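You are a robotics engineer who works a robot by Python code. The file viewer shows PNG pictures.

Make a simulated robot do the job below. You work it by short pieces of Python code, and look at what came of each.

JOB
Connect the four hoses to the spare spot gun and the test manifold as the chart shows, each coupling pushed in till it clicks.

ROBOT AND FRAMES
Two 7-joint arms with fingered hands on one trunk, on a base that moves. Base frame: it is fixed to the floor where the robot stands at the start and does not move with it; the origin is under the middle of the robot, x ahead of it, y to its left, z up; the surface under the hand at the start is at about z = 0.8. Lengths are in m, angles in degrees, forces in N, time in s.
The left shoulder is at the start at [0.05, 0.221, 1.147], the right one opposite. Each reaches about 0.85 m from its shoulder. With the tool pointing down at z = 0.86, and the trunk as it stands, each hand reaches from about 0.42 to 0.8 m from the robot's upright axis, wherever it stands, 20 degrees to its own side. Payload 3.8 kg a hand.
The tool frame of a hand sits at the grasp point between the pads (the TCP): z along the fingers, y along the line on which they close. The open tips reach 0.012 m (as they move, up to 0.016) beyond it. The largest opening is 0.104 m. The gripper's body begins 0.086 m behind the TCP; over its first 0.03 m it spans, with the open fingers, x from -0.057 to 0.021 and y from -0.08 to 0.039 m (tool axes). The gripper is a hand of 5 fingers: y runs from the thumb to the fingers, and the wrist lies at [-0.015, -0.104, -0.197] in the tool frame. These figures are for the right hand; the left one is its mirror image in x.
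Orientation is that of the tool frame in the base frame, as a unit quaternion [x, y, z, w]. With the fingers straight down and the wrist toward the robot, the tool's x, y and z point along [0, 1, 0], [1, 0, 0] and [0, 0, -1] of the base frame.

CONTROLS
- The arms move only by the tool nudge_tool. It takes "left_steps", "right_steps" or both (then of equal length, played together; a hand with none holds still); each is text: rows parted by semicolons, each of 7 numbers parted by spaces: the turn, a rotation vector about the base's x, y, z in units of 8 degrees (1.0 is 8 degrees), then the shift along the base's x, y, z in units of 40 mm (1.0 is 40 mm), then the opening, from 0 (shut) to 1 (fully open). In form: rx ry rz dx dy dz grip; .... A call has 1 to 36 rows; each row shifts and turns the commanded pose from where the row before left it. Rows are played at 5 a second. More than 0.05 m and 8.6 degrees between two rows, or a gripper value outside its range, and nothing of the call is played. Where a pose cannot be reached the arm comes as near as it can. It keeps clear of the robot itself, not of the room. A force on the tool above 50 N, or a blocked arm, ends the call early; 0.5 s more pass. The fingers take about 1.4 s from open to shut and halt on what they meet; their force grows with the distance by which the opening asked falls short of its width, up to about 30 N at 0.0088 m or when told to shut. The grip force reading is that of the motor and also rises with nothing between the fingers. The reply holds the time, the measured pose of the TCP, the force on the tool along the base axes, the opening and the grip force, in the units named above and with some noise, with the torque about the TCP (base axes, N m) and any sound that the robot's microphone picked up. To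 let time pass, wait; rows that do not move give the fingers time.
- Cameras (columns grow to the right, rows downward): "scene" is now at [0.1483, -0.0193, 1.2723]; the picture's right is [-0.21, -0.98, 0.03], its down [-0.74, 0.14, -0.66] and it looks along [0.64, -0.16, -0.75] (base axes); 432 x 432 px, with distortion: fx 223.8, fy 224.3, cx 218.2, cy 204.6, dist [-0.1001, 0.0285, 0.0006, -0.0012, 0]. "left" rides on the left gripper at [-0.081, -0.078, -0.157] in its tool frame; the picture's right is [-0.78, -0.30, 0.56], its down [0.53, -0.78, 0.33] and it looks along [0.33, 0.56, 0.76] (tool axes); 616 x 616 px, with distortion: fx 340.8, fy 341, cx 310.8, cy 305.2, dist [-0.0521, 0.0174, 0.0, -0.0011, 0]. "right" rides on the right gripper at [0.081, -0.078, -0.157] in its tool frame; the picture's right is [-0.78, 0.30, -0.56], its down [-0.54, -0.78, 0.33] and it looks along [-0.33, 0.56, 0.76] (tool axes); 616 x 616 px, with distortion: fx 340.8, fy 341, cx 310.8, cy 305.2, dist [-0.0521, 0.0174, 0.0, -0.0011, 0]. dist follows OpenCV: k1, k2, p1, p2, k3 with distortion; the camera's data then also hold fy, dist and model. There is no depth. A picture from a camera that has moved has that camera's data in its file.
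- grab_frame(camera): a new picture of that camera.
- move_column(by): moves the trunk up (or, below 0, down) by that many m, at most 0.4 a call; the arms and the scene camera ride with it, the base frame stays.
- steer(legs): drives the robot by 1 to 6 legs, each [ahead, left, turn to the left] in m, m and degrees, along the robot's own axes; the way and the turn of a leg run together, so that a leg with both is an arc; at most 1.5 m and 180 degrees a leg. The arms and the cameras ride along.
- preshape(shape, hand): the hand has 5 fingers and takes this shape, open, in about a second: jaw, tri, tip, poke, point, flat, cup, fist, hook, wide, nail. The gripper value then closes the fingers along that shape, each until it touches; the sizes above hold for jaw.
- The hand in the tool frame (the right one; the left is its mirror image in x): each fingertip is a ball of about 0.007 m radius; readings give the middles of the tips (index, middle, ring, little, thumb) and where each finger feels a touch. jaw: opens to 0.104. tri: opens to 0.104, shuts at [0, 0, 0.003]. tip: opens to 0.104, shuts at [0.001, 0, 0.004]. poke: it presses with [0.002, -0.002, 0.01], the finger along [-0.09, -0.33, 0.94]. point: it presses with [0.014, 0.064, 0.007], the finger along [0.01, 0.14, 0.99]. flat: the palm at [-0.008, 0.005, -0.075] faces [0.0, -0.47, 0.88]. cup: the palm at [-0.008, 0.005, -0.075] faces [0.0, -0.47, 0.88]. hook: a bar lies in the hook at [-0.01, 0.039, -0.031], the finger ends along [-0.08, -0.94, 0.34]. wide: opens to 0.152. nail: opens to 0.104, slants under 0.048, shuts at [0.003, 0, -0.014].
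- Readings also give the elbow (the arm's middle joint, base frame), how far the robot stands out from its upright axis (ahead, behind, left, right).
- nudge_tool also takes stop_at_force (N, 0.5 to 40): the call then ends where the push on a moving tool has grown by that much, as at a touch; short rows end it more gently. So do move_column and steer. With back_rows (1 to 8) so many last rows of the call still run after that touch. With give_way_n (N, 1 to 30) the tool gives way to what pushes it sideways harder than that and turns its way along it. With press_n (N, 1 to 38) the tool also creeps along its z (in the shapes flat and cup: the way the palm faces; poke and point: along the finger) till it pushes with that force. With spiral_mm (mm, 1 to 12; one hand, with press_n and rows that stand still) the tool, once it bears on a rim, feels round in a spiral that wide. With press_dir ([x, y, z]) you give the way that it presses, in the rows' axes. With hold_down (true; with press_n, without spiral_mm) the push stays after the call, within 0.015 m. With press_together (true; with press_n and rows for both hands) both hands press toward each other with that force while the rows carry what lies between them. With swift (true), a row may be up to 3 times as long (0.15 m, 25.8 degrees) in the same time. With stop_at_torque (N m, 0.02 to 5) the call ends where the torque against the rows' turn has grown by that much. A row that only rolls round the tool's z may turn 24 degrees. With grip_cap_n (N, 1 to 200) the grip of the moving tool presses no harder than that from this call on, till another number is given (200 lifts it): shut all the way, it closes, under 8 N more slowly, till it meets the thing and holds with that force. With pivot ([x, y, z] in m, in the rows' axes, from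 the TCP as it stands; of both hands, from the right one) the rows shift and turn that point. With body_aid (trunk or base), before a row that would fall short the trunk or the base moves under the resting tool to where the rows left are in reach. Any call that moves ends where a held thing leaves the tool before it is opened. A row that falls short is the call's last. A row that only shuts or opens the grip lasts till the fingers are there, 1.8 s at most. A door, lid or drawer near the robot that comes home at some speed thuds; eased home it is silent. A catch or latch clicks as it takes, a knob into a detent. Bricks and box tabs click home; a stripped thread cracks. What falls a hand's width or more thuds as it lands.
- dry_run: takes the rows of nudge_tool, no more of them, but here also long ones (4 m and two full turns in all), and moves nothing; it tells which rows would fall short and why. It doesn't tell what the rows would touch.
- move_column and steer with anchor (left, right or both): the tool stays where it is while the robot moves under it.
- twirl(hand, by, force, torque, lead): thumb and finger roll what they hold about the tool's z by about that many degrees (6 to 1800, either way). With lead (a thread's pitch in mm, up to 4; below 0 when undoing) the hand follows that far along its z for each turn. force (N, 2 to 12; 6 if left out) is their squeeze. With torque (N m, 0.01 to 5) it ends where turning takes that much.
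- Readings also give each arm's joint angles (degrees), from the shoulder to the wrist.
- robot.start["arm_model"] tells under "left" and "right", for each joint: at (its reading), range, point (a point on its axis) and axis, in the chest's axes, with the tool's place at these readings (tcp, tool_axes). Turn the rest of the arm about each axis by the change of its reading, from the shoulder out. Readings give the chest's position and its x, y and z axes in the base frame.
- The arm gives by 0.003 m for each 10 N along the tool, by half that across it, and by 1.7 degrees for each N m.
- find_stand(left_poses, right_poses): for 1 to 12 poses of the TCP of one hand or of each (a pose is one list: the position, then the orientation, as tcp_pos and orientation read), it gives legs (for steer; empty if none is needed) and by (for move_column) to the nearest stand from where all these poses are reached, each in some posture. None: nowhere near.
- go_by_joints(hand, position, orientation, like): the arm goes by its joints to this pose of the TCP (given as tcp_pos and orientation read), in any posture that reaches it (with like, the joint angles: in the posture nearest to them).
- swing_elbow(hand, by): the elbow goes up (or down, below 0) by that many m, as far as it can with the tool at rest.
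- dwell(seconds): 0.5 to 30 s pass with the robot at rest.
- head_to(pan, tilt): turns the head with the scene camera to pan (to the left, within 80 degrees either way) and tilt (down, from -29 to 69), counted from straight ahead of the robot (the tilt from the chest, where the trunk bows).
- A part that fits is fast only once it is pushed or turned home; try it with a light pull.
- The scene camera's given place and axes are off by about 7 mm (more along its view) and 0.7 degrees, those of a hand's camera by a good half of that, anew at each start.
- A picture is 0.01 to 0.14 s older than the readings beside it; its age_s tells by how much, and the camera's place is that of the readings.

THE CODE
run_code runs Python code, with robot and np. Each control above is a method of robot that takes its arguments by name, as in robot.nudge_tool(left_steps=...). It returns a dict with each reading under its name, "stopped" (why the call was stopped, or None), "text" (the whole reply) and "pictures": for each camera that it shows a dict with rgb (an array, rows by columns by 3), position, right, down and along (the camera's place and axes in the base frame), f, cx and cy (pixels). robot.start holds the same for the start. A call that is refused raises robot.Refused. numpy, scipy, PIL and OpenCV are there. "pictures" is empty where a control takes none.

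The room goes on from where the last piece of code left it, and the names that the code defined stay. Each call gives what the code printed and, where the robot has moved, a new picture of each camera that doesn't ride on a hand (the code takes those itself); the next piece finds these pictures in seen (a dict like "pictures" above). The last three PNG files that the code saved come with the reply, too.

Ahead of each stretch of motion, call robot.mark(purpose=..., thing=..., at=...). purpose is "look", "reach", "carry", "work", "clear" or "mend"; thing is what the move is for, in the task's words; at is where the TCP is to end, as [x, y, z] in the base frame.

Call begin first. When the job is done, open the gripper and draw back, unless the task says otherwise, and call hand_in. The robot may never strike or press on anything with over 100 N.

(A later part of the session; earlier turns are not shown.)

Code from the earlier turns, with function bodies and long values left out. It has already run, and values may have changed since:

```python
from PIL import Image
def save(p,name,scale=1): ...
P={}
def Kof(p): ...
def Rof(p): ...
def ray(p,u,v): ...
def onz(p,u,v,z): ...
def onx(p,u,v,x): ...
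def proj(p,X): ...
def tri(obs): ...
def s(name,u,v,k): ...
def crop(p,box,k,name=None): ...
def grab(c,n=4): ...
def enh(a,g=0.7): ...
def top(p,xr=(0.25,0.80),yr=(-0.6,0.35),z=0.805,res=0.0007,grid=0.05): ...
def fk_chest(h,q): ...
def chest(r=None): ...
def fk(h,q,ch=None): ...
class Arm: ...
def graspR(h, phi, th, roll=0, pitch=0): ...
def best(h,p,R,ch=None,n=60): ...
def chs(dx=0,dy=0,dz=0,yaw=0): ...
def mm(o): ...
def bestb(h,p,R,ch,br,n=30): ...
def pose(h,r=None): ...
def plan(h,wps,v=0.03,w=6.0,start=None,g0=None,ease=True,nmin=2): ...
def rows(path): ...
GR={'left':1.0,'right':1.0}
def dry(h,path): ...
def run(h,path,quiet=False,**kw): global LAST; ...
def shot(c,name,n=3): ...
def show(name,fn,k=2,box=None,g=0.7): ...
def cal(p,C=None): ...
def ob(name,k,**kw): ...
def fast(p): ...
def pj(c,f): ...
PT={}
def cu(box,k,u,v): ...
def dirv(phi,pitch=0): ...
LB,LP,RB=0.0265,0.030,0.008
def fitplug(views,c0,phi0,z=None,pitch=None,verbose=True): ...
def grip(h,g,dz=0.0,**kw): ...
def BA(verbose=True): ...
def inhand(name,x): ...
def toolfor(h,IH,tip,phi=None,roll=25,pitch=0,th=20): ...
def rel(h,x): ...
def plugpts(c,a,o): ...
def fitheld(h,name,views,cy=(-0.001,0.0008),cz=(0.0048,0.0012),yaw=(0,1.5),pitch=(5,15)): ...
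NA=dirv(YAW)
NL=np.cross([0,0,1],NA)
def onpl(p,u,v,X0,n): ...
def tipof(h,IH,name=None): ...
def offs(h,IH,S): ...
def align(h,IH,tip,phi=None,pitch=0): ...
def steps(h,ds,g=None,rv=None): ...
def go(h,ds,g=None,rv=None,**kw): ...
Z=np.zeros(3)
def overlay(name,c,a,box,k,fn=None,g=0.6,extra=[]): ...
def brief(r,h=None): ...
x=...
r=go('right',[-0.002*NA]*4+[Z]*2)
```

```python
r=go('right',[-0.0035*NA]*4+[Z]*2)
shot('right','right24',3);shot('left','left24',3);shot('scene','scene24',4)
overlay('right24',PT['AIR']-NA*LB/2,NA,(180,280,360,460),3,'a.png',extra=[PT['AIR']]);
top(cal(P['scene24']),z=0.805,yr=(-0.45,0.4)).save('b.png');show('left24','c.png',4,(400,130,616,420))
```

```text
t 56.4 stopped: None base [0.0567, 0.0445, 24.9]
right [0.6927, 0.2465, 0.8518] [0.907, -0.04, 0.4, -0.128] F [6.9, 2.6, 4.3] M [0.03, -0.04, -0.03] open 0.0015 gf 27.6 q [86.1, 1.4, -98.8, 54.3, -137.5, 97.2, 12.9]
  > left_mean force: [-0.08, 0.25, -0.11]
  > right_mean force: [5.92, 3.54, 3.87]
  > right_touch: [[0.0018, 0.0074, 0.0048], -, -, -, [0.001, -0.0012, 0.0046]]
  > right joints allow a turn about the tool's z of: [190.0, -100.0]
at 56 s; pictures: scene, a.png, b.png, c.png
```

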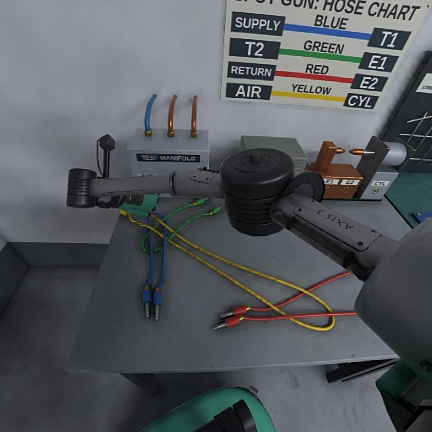

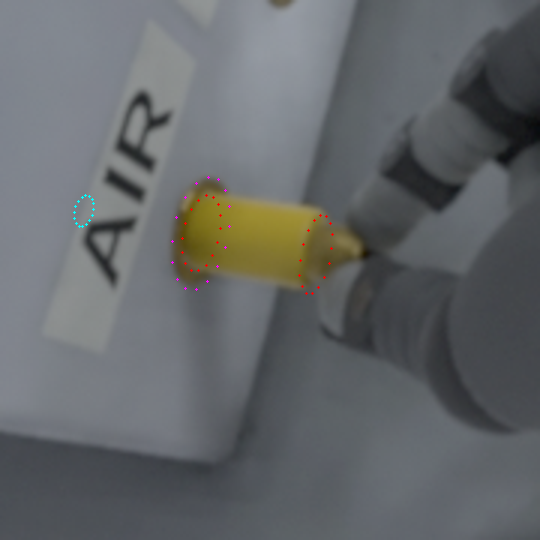

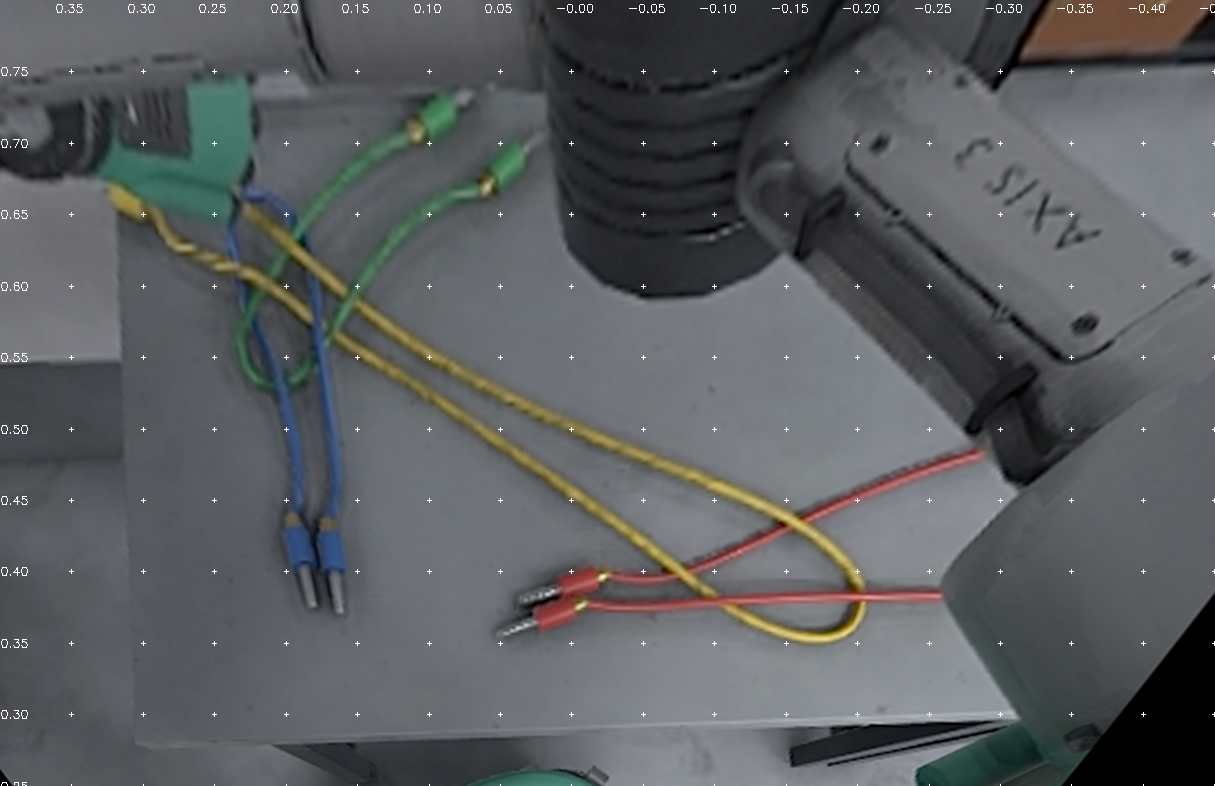

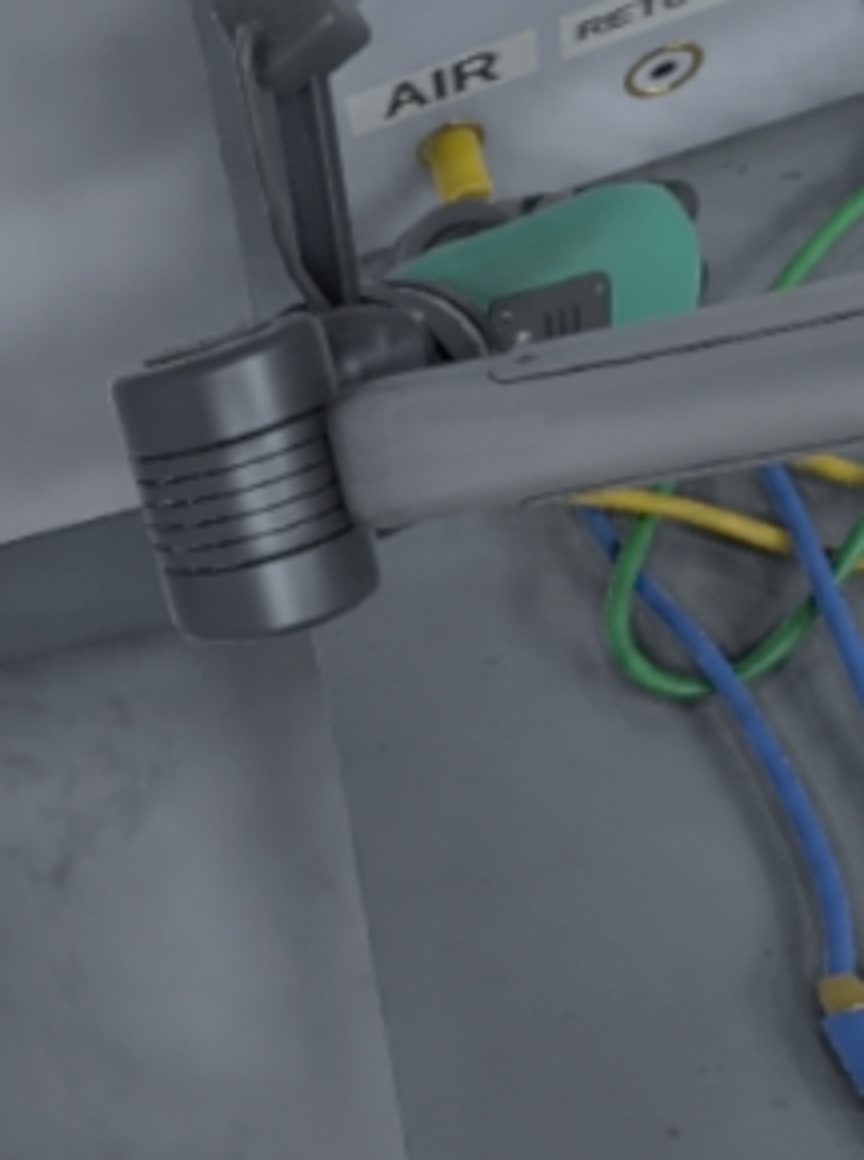

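```python
p0,R0=pose('right')
Rg=graspR('right',48,12,0);pv=np.array([0.648,0.300,0.885])
robot.mark(purpose="clear",thing="yellow hose coupling in AIR",at=(p0+[0,0,0.03]).tolist())
grip('right',0.25)
path=plan('right',[(p0+[-0.006,0.004,0.03],graspR('right',8,42,14),0.3),(pv,Rg,0.3)],v=0.02,w=6)
dry('right',path)
robot.mark(purpose="reach",thing="second yellow hose coupling",at=pv.tolist())
r=run('right',path)
r=robot.preshape(shape='tri',hand='right');LAST=r;GR['right']=1
shot('right','right25',4);shot('left','left25',3);shot('scene','scene25',4)
show('right25','a.png',2)
```

```text
t 58.2 stopped: None base [0.0565, 0.0444, 24.9]
right [0.6924, 0.2461, 0.8522] [0.907, -0.039, 0.4, -0.129] F [-0.1, -0.6, 0.3] M [0.0, -0.02, -0.01] open 0.0258 gf 0.1 q [86.2, 1.4, -98.8, 54.3, -137.4, 97.2, 12.9]
  > left_mean force: [-0.1, -0.02, 0.1]
  > right_mean force: [0.7, 0.39, 0.18]
  > right joints allow a turn about the tool's z of: [190.0, -100.0]
[[0.0005, 0.0201, 0.0043], [-0.0082, -0.0037, -0.0471], [-0.025, -0.0059, -0.0556], [-0.0369, -0.0078, -0.062], [0.0, -0.0207, 0.0037]]
dry 13 rows: every row is in reach
right fingertips at the last pose, as now bent (base frame): [[0.66, 0.286, 0.88], [0.63, 0.289, 0.928], [0.616, 0.277, 0.933], [0.607, 0.269, 0.937], [0.63, 0.314, 0.88]]
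t 61.2 stopped: None base [0.0565, 0.0444, 24.9]
right [0.6453, 0.299, 0.8828] [0.908, 0.406, 0.094, -0.042] F [-0.3, -0.1, -0.4] M [-0.01, -0.01, -0.01] open 0.0289 gf 0.1 q [95.6, -0.1, -100.1, 55.7, -123.1, 92.9, -51.4]
  > right joints allow a turn about the tool's z of: [20.0, -100.0]
  err mm [-2.7 -1.  -2.2] deg [-0.1  0.1  0.2]
at 66 s; pictures: scene, a.png
```

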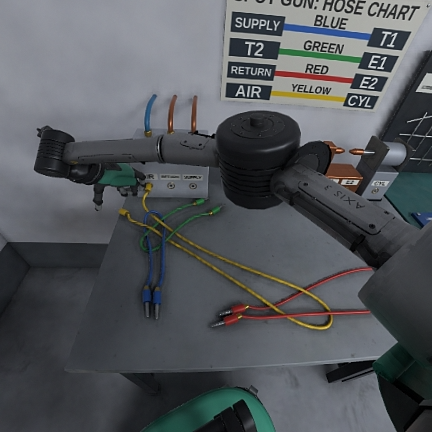

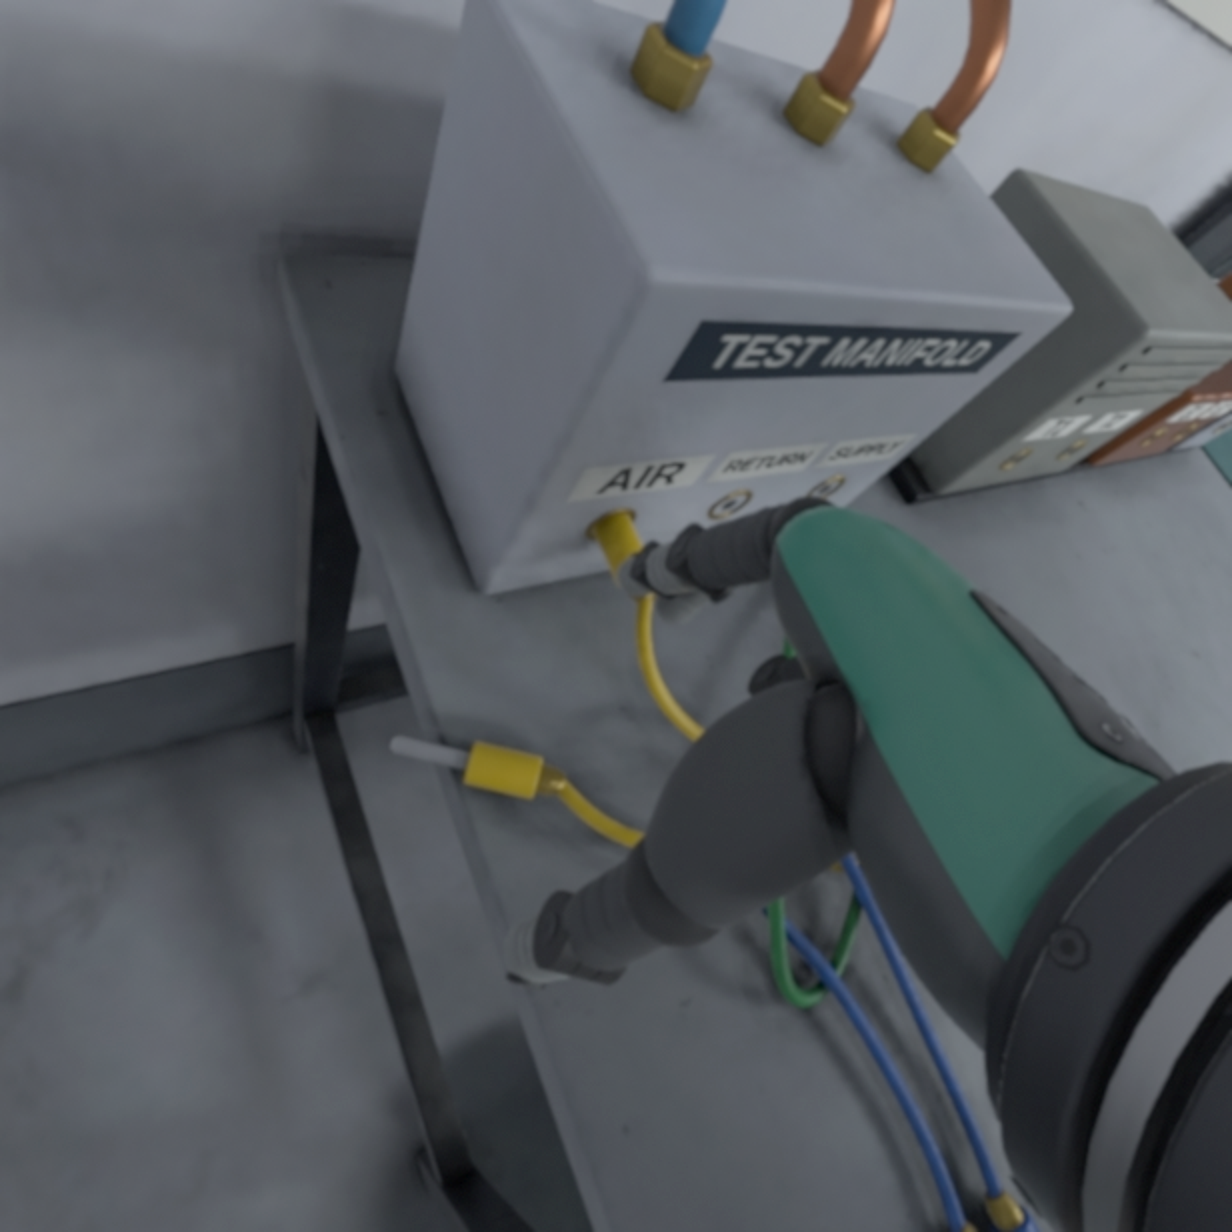

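```python
def mont(items,fn='a.png',g=0.6):
    ims=[Image.fromarray(enh(P[n]['rgb'],g)).crop(b).resize(((b[2]-b[0])*k,(b[3]-b[1])*k),Image.BICUBIC) for n,b,k in items]
    im=Image.new('RGB',(sum(i.width for i in ims),max(i.height for i in ims)));x_=0
    for i in ims: im.paste(i,(x_,0));x_+=i.width
    im.save(fn)
def around(n,X,w,h_=None):
    u,v=proj(cal(P[n]),X)[0];h_=h_ or w;return (int(u-w/2),int(v-h_/2),int(u-w/2)+w,int(v-h_/2)+h_)
X=np.array([0.645,0.305,0.82]);bx={n:around(n,X,w) for n,w in [('right25',120),('left25',80),('scene25',40)]};print(bx)
mont([('right25',bx['right25'],5),('left25',bx['left25'],6),('scene25',bx['scene25'],10)])
show('left25','b.png',4,(420,130,616,440))
```

```text
{'right25': (206, 334, 326, 454), 'left25': (441, 198, 521, 278), 'scene25': (102, 191, 142, 231)}
at 66 s; pictures: a.png, b.png
```

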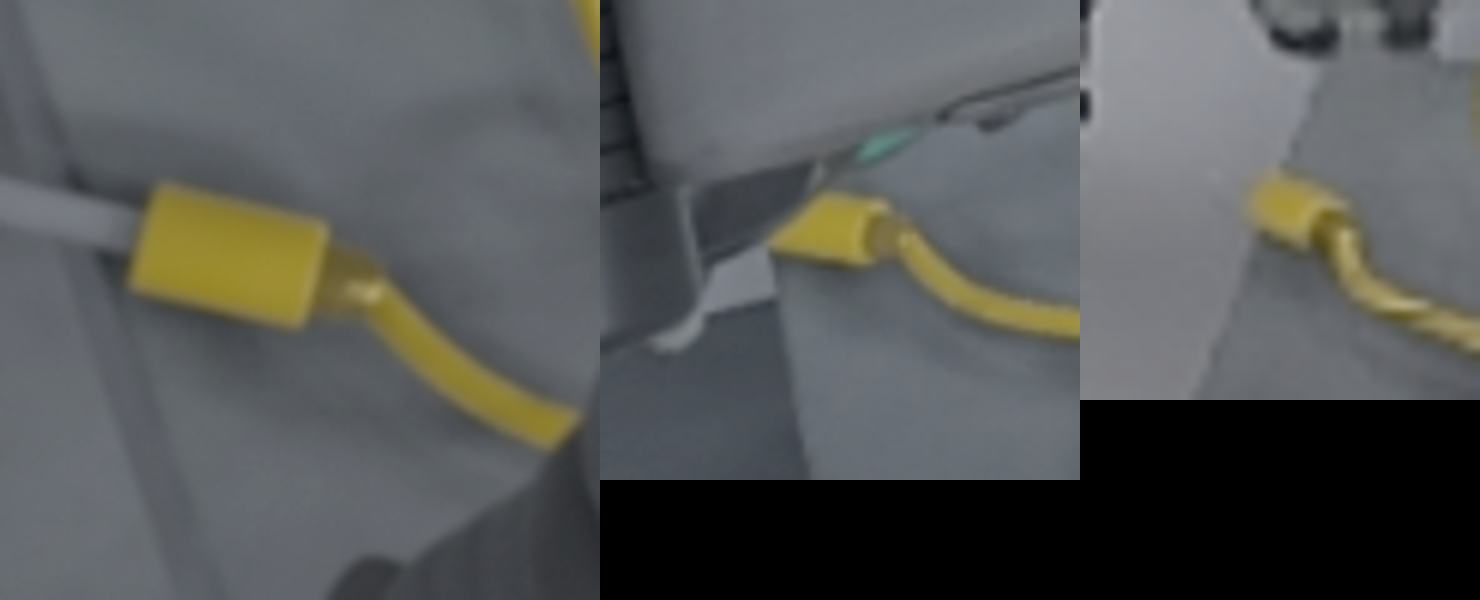

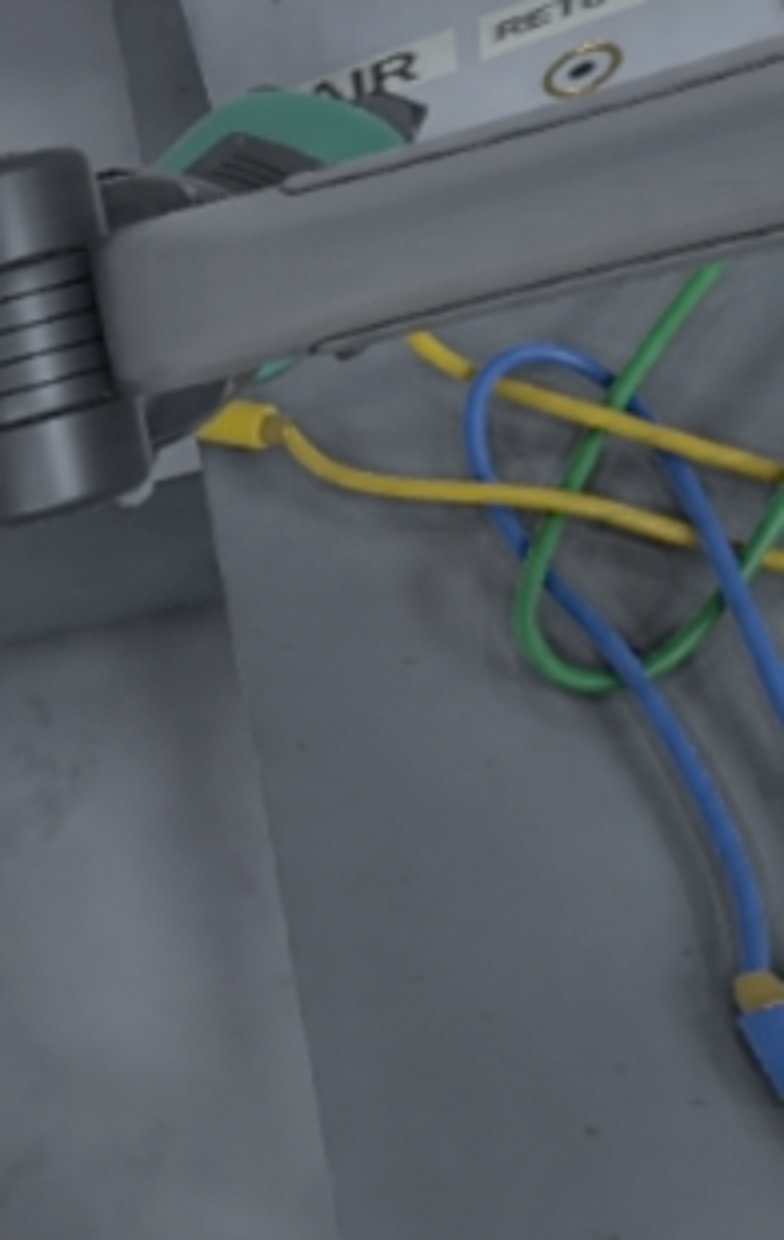

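```python
V=[('right25',bx['right25'],5,dict(f1=(160,182),f2=(128,289),r1=(331,222),r2=(301,333))),('right25',(0,0),2,dict(tip=(390,743))),('left25',bx['left25'],6,dict(r1=(282,203),r2=(260,267),f1=(166,245))),('scene25',bx['scene25'],10,dict(c=(213,212)))]
x=fitplug(V,X,55,pitch=(0,15))
a=dirv(x[3],x[4]);print('front',x[:3]+a*LB/2,'tip',x[:3]+a*(LB/2+LP))
p=cal(P['right25']);print('edge',onz(p,415/2,670/2,0.8),onz(p,605/2,1225/2,0.8))
im=Image.new('RGB',(1300,600))
im.paste(overlay('right25',x[:3],a,(186,334,326,454),5),(0,0));im.paste(overlay('left25',x[:3],a,bx['left25'],7),(700,0));im.save('a.png')
# mat heights
def t3(*o): X,e=tri([(cal(P[n]),(u+.5)/k-.5+b[0],(v+.5)/k-.5+b[1]) for n,b,k,u,v in o]);return X.round(3),(e*1e3).round(1)
print('G4',t3(('right25',(0,0),2,777,918),('left25',(420,130),4,537,570)),'G5',t3(('right25',(0,0),2,830,982),('left25',(420,130),4,635,675)))
```

```text
plug [0.6561 0.3101 0.8119] phi 56.4 pitch -10.3 sd [0.3 0.3 0.9] [1.  2.8] rms 0.87
front [0.6633 0.3209 0.8096] tip [0.6796 0.3455 0.8042]
edge [0.7061 0.3279 0.8   ] [0.507  0.3226 0.8   ]
G4 (array([0.569, 0.228, 0.822]), array([1.8, 1.8])) G5 (array([0.534, 0.207, 0.808]), array([0.9, 0.9]))
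at 66 s; pictures: a.png
```

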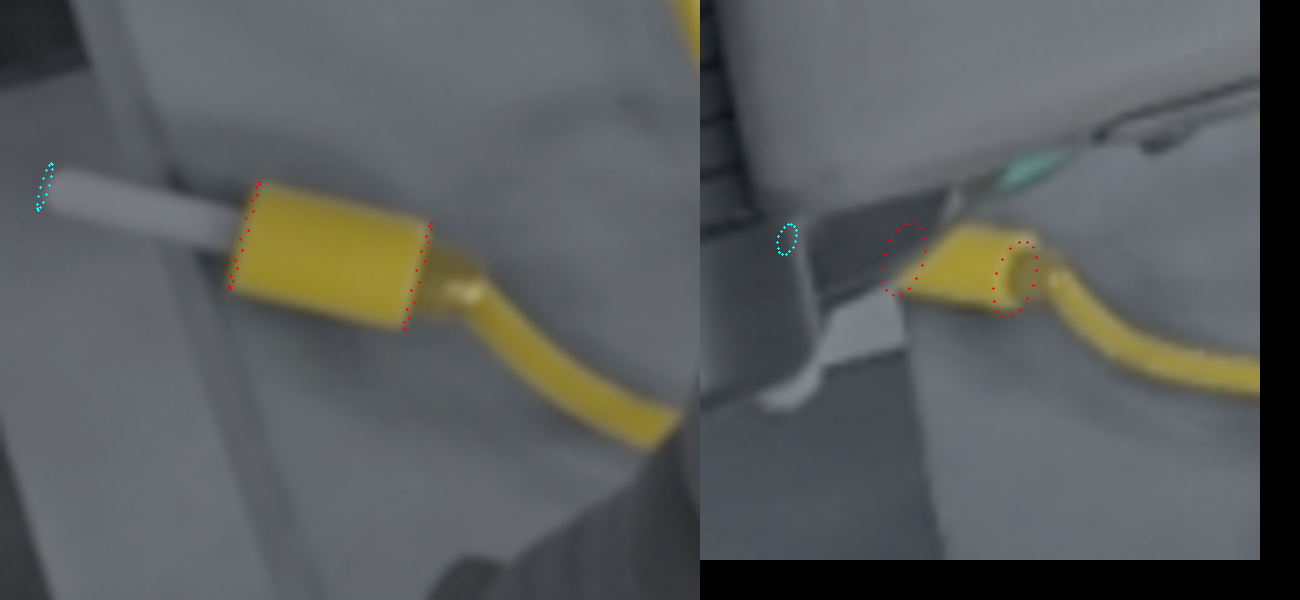

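```python
x=np.array([0.6562,0.3100,0.8125,56.4,-12]);a=dirv(56.4)
Rg=graspR('right',56.4,3,0);pg=np.array([x[0],x[1],0.8150])-0.002*a
robot.mark(purpose="reach",thing="second yellow hose coupling",at=pg.tolist())
path=plan('right',[(pg+[0,0,0.05],Rg,0.27),(pg+[0,0,0.008],Rg,0.27)],v=0.012,w=3)
path=[path[0]]+[(a_,b_,0.27) for a_,b_,_ in path[1:]]
d=dry('right',path)
if 'every row' in d['text']:
    r=run('right',path);rel('right',x)
    shot('right','right26',3);overlay('right26',x[:3],dirv(x[3],x[4]),(200,290,400,470),5,'a.png')
```

```text
dry 10 rows: every row is in reach
right fingertips at the last pose, as now bent (base frame): [[0.708, 0.284, 0.821], [0.699, 0.269, 0.819], [0.633, 0.289, 0.878], [0.626, 0.28, 0.884], [0.605, 0.341, 0.822]]
t 69.1 stopped: None base [0.0565, 0.0444, 24.9]
right [0.6533, 0.3079, 0.8229] [0.882, 0.471, 0.025, -0.01] F [0.6, 0.3, 0.3] M [0.0, -0.03, 0.01] open 0.0261 gf 0.1 q [88.5, -10.8, -101.1, 33.2, -124.5, 85.1, -69.7]
  > right joints allow a turn about the tool's z of: [0.0, -90.0]
  err mm [-1.8 -0.4 -0.1] deg [-0.1 -0.3 -0.2]
tips along/across/up [[5.6, -19.9, 6.5], [-11.8, -20.0, 6.4], [-3.0, 22.8, 7.1]]
at 69 s; pictures: scene, a.png
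```

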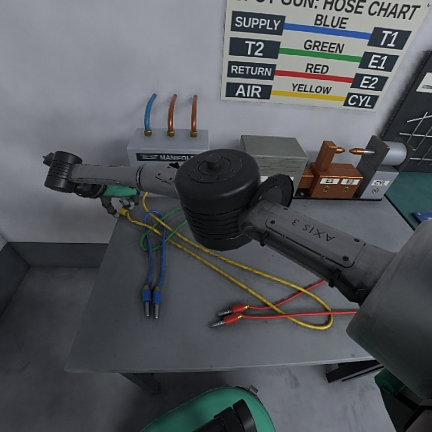

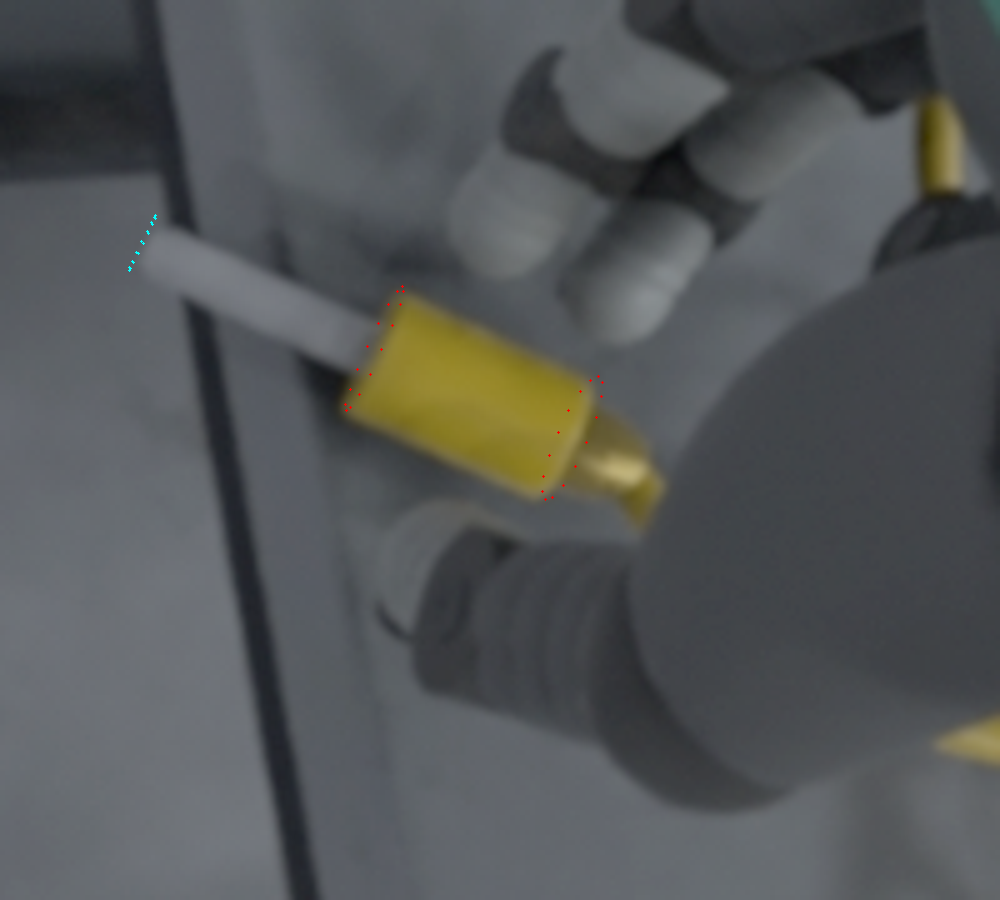

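```python
n=np.cross([0,0,1],a);d=0.0025*a-0.001*n+[0,0,-0.009]
robot.mark(purpose="reach",thing="second yellow hose coupling",at=(pose('right')[0]+d).tolist())
r=robot.nudge_tool(right_steps=steps('right',[d/3]*3,0.22)+'; '+steps('right',[Z],0),grip_cap_n=12);GR['right']=0;brief(r,'right');rel('right',x);print(r['right_fingertips'])
shot('right','right27',3);show('right27','a.png',5,(200,270,420,470))
```

```text
t 71.2 stopped: None base [0.0565, 0.0444, 24.9]
right [0.657, 0.3112, 0.8139] [0.881, 0.472, 0.025, -0.01] F [-0.8, 0.6, -0.9] M [0.01, 0.01, -0.03] open 0.0105 gf 12.3 q [87.1, -13.8, -101.4, 27.1, -124.7, 83.0, -71.7]
  > right_touch: [[0.0079, 0.0068, 0.0051], [-0.0094, 0.0072, 0.0034], -, -, [0.0003, -0.0078, 0.0026]]
  > right joints allow a turn about the tool's z of: [0.0, -90.0]
tips along/across/up [[8.7, -12.4, -2.0], [-7.9, -12.5, -2.8], [1.2, 14.0, -1.7]]
[[0.0071, 0.0124, 0.0039], [-0.0095, 0.0125, 0.0038], [-0.0246, -0.0074, -0.0603], [-0.036, -0.0069, -0.0665], [-0.0004, -0.014, 0.003]]
at 71 s; pictures: scene, a.png
```

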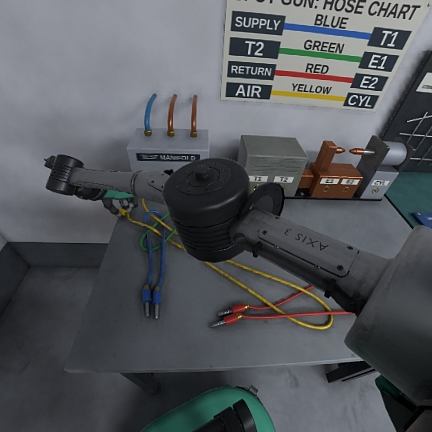

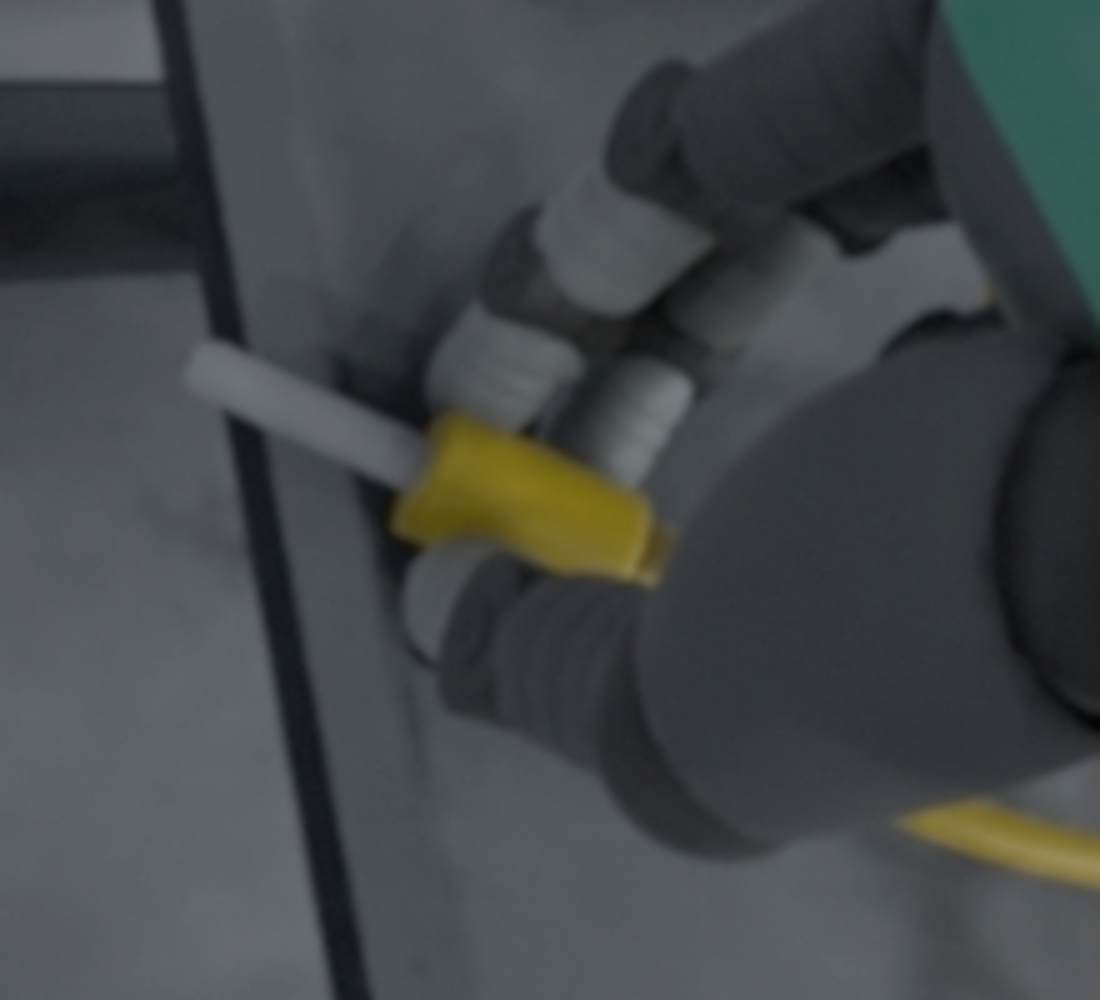

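```python
p0,R0=pose('right')
w1=(p0+[-0.008,-0.012,0.04],graspR('right',54,12,4),0);w2=(np.array([0.585,0.215,0.96]),graspR('right',35,25,15),0)
path=plan('right',[w1,w2],v=0.018,w=4)
d=dry('right',path)
robot.mark(purpose="carry",thing="second yellow hose coupling to CYL",at=w2[0].tolist())
r=run('right',path,grip_cap_n=15);print(r['right_fingertips'])
def look(i,cams=('scene','left','right'),n=3):
    for c in cams: shot(c,c+str(i),n)
look(28)
mont([('scene28',(90,130,300,350),4),('left28',(420,130,616,430),3)]);show('right28','b.png',1.5)
```

```text
dry 14 rows: every row is in reach
right fingertips at the last pose, as now bent (base frame): [[0.599, 0.209, 0.957], [0.585, 0.202, 0.95], [0.548, 0.182, 1.005], [0.538, 0.175, 1.005], [0.578, 0.226, 0.962]]
t 74.5 stopped: None base [0.0565, 0.0444, 24.9]
right [0.5819, 0.2134, 0.9597] [0.931, 0.268, 0.167, -0.185] F [0.4, 0.2, -0.2] M [0.01, -0.08, 0.01] open 0.0102 gf 15.0 q [95.5, 28.4, -85.7, 102.1, -121.4, 104.4, -20.4]
  > right_touch: [[0.0088, 0.0071, 0.004], [-0.0083, 0.0078, 0.0031], -, -, [-0.0003, -0.0081, 0.0036]]
  > right joints allow a turn about the tool's z of: [250.0, -180.0]
  err mm [-3.1 -1.6 -0.3] deg [-0.2 -0.2  0.4]
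[[0.0093, 0.0114, 0.0041], [-0.008, 0.0128, 0.0034], [-0.0248, -0.0049, -0.0658], [-0.0364, -0.0047, -0.0696], [0.0, -0.0127, 0.0033]]
at 78 s; pictures: scene, a.png, b.png
```

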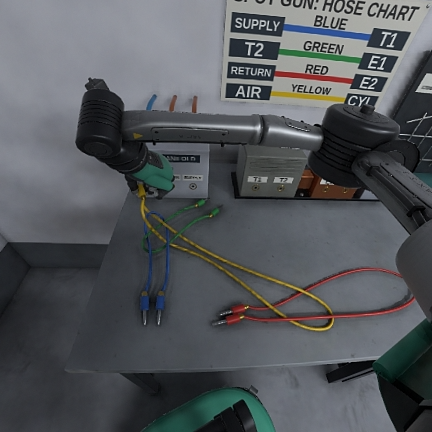

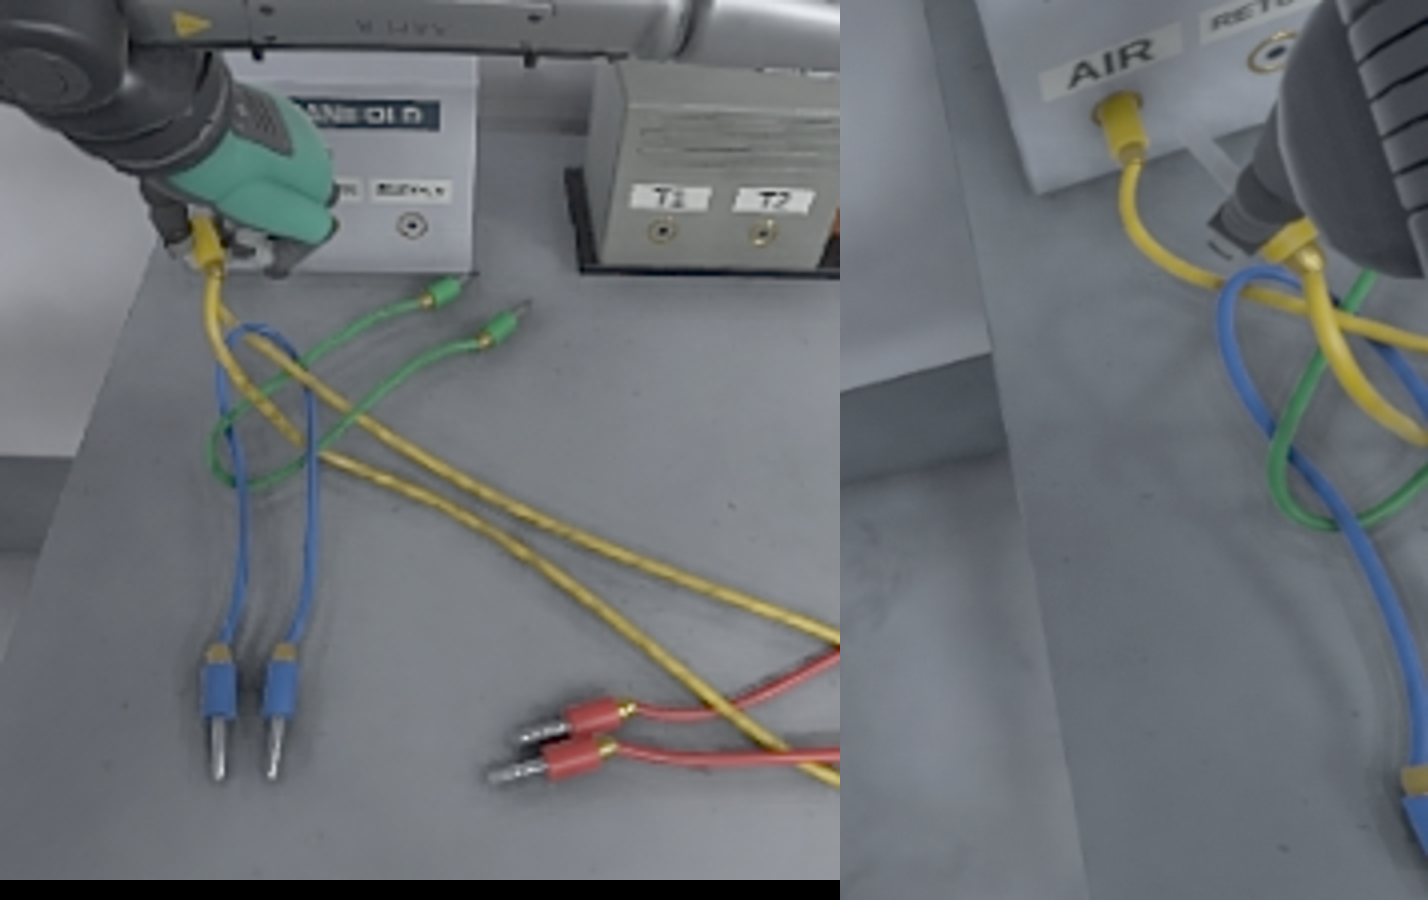

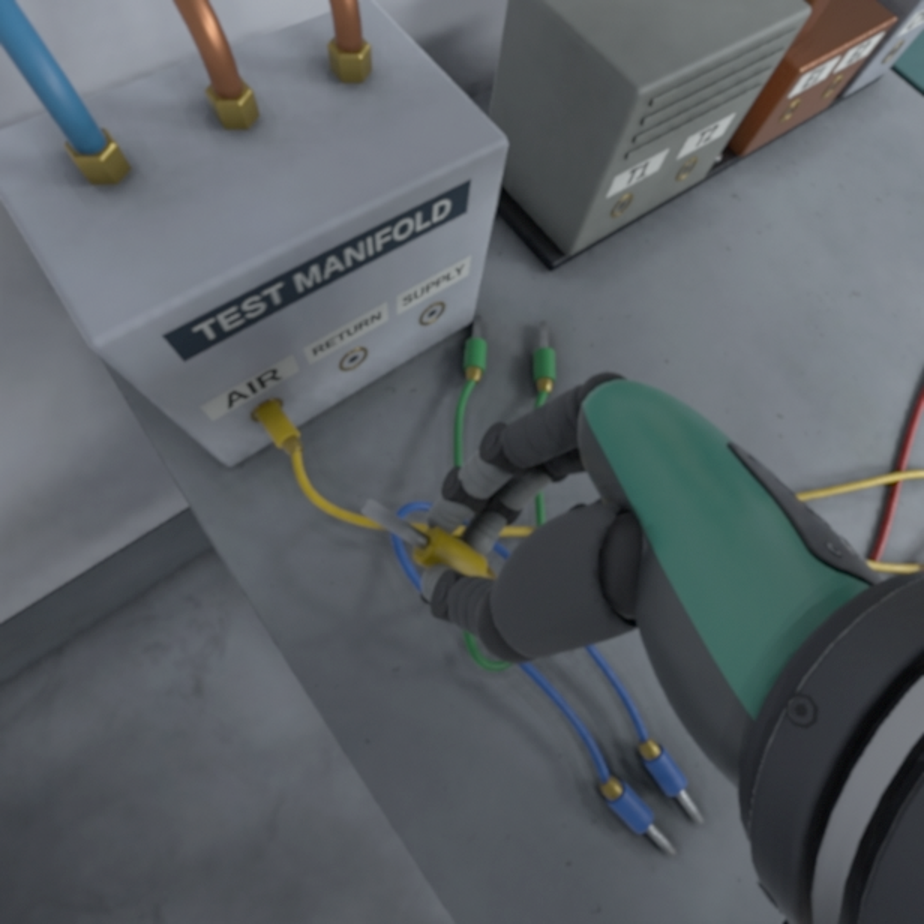

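```python
w1=(np.array([0.53,0.10,1.04]),graspR('right',25,30,25),0);w2=(np.array([0.50,-0.06,1.09]),graspR('right',15,35,35),0)
path=plan('right',[w1,w2],v=0.02,w=4)
d=dry('right',path)
robot.mark(purpose="carry",thing="second yellow hose coupling to CYL",at=w2[0].tolist())
if 'every row' in d['text']:
    r=run('right',path);look(29)
    mont([('scene29',(90,60,400,380),3),('left29',(420,130,616,430),3)]);show('right29','b.png',1.5)
```

```text
dry 20 rows: right hand would fall short: row 16, 17, 18, 19 (row 16: joint 4 at its end (1 is at the shoulder); short by 0.008 m and 1.0 degrees; the last pose is in reach with the trunk moved by -0.05 m; with body_aid the robot looks for a place from which the rows are in reach)
right fingertips at the last pose, as now bent (base frame): [[0.515, -0.067, 1.086], [0.499, -0.065, 1.08], [0.452, -0.092, 1.126], [0.439, -0.094, 1.123], [0.502, -0.047, 1.097]]
at 80 s; pictures: scene
```

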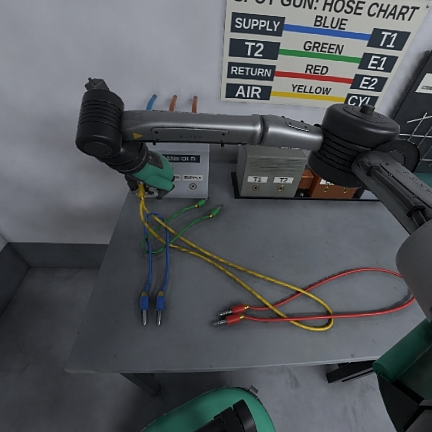

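```python
w1=(np.array([0.57,0.10,1.04]),graspR('right',25,25,25),0);w2=(np.array([0.58,-0.06,1.08]),graspR('right',12,28,35),0)
path=plan('right',[w1,w2],v=0.02,w=4)
d=dry('right',path)
robot.mark(purpose="carry",thing="second yellow hose coupling to CYL",at=w2[0].tolist())
if 'every row' in d['text']:
    r=run('right',path);look(29)
    mont([('scene29',(90,60,400,380),3),('left29',(420,130,616,430),3)]);show('right29','b.png',1.5)
```

```text
dry 19 rows: every row is in reach
right fingertips at the last pose, as now bent (base frame): [[0.595, -0.068, 1.075], [0.578, -0.065, 1.07], [0.536, -0.093, 1.122], [0.523, -0.094, 1.121], [0.583, -0.048, 1.087]]
t 81.0 stopped: stopped in row 6 (right hand): the held thing left the tool; the commanded pose is now the measured one base [0.0565, 0.0444, 24.9]
right [0.5785, 0.1834, 0.9903] [0.935, 0.232, 0.164, -0.213] F [0.7, 0.2, -0.5] M [0.0, -0.01, 0.0] open 0.0 gf 13.2 q [103.8, 35.5, -88.9, 108.4, -111.8, 102.1, -15.7]
  > right joints allow a turn about the tool's z of: [210.0, -170.0]
  > heard: thud
  > stopped in row 6 (right hand): the held thing left the tool; the commanded pose is now the measured one
  EXTRA {'heard': 'thud', 'stopped in row 6 (right hand)': 'the held thing left the tool; the commanded pose is now the measured one'}
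  err mm [ -1.5 243.4 -89.7] deg [-16.   -3.9  21.2]
at 81 s; pictures: scene, a.png, b.png
```

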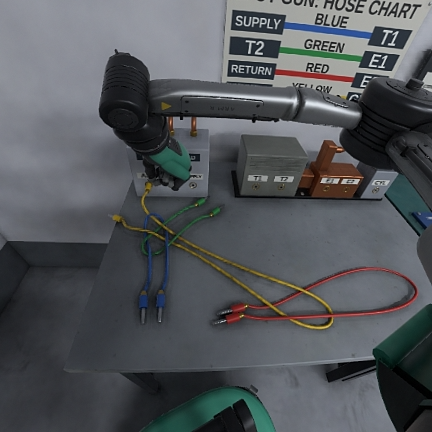

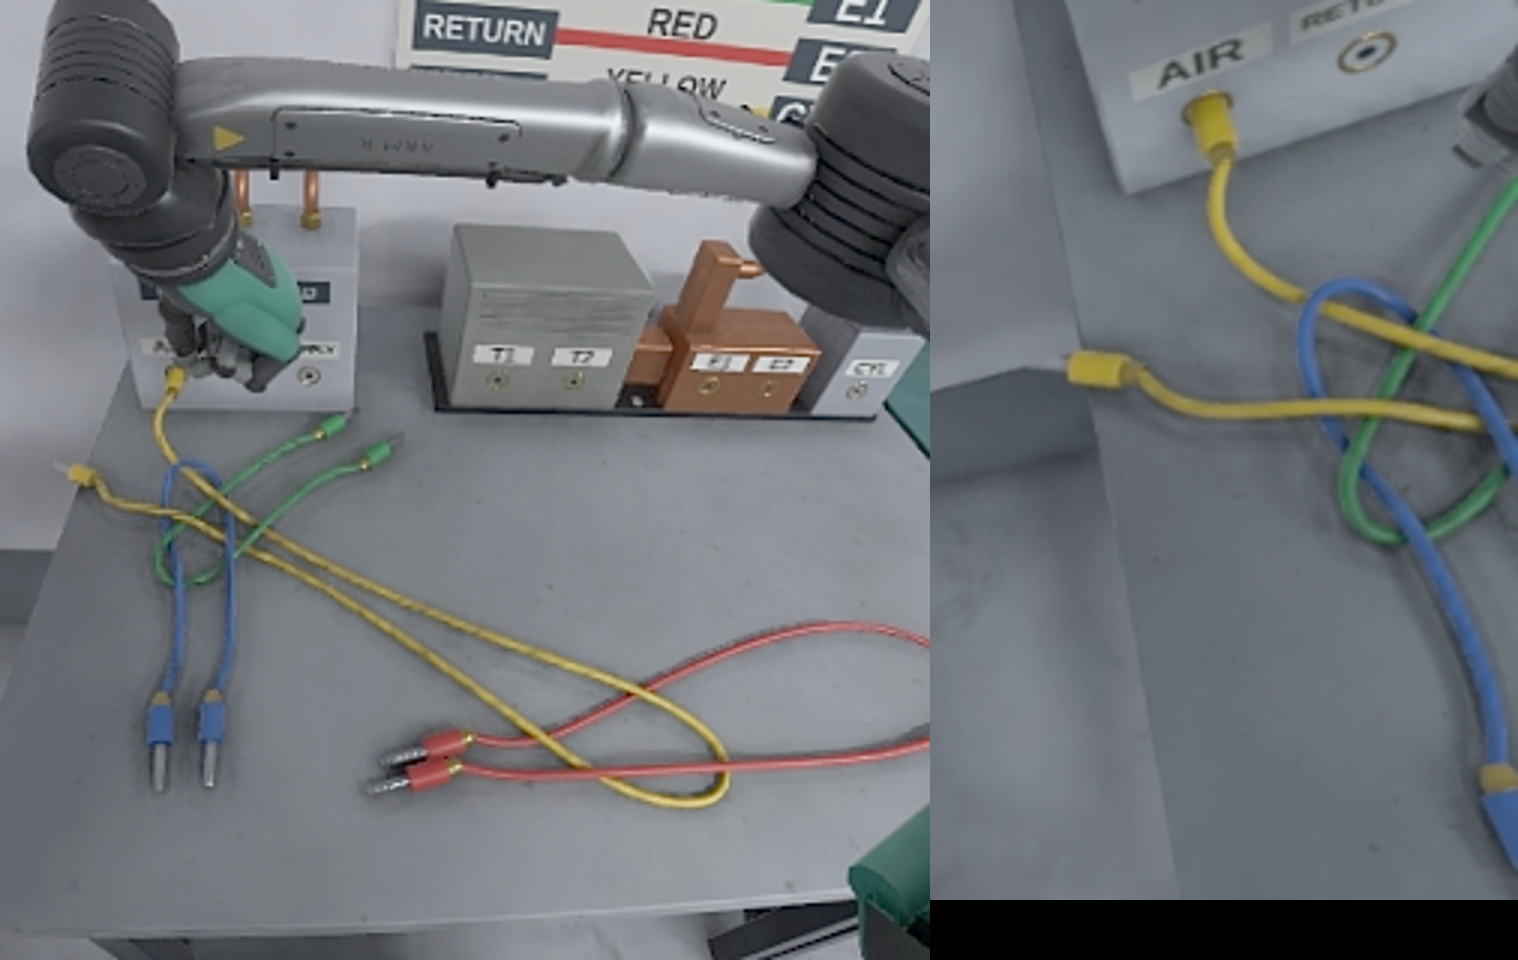

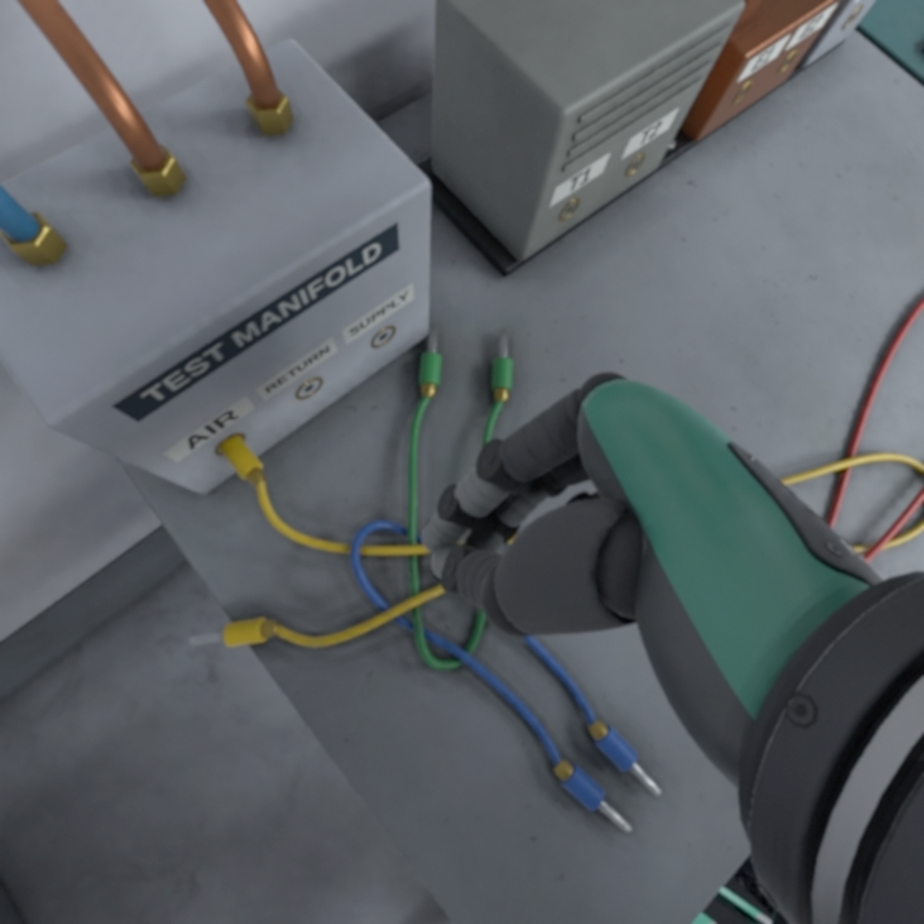

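```python
look(30,n=4)
top(cal(P['scene30']),z=0.806,yr=(-0.55,0.4)).save('a.png')
top(cal(P['right30']),xr=(0.34,0.76),yr=(-0.05,0.38),z=0.808,res=0.0004).save('b.png')
```

```text
at 81 s; pictures: a.png, b.png
```

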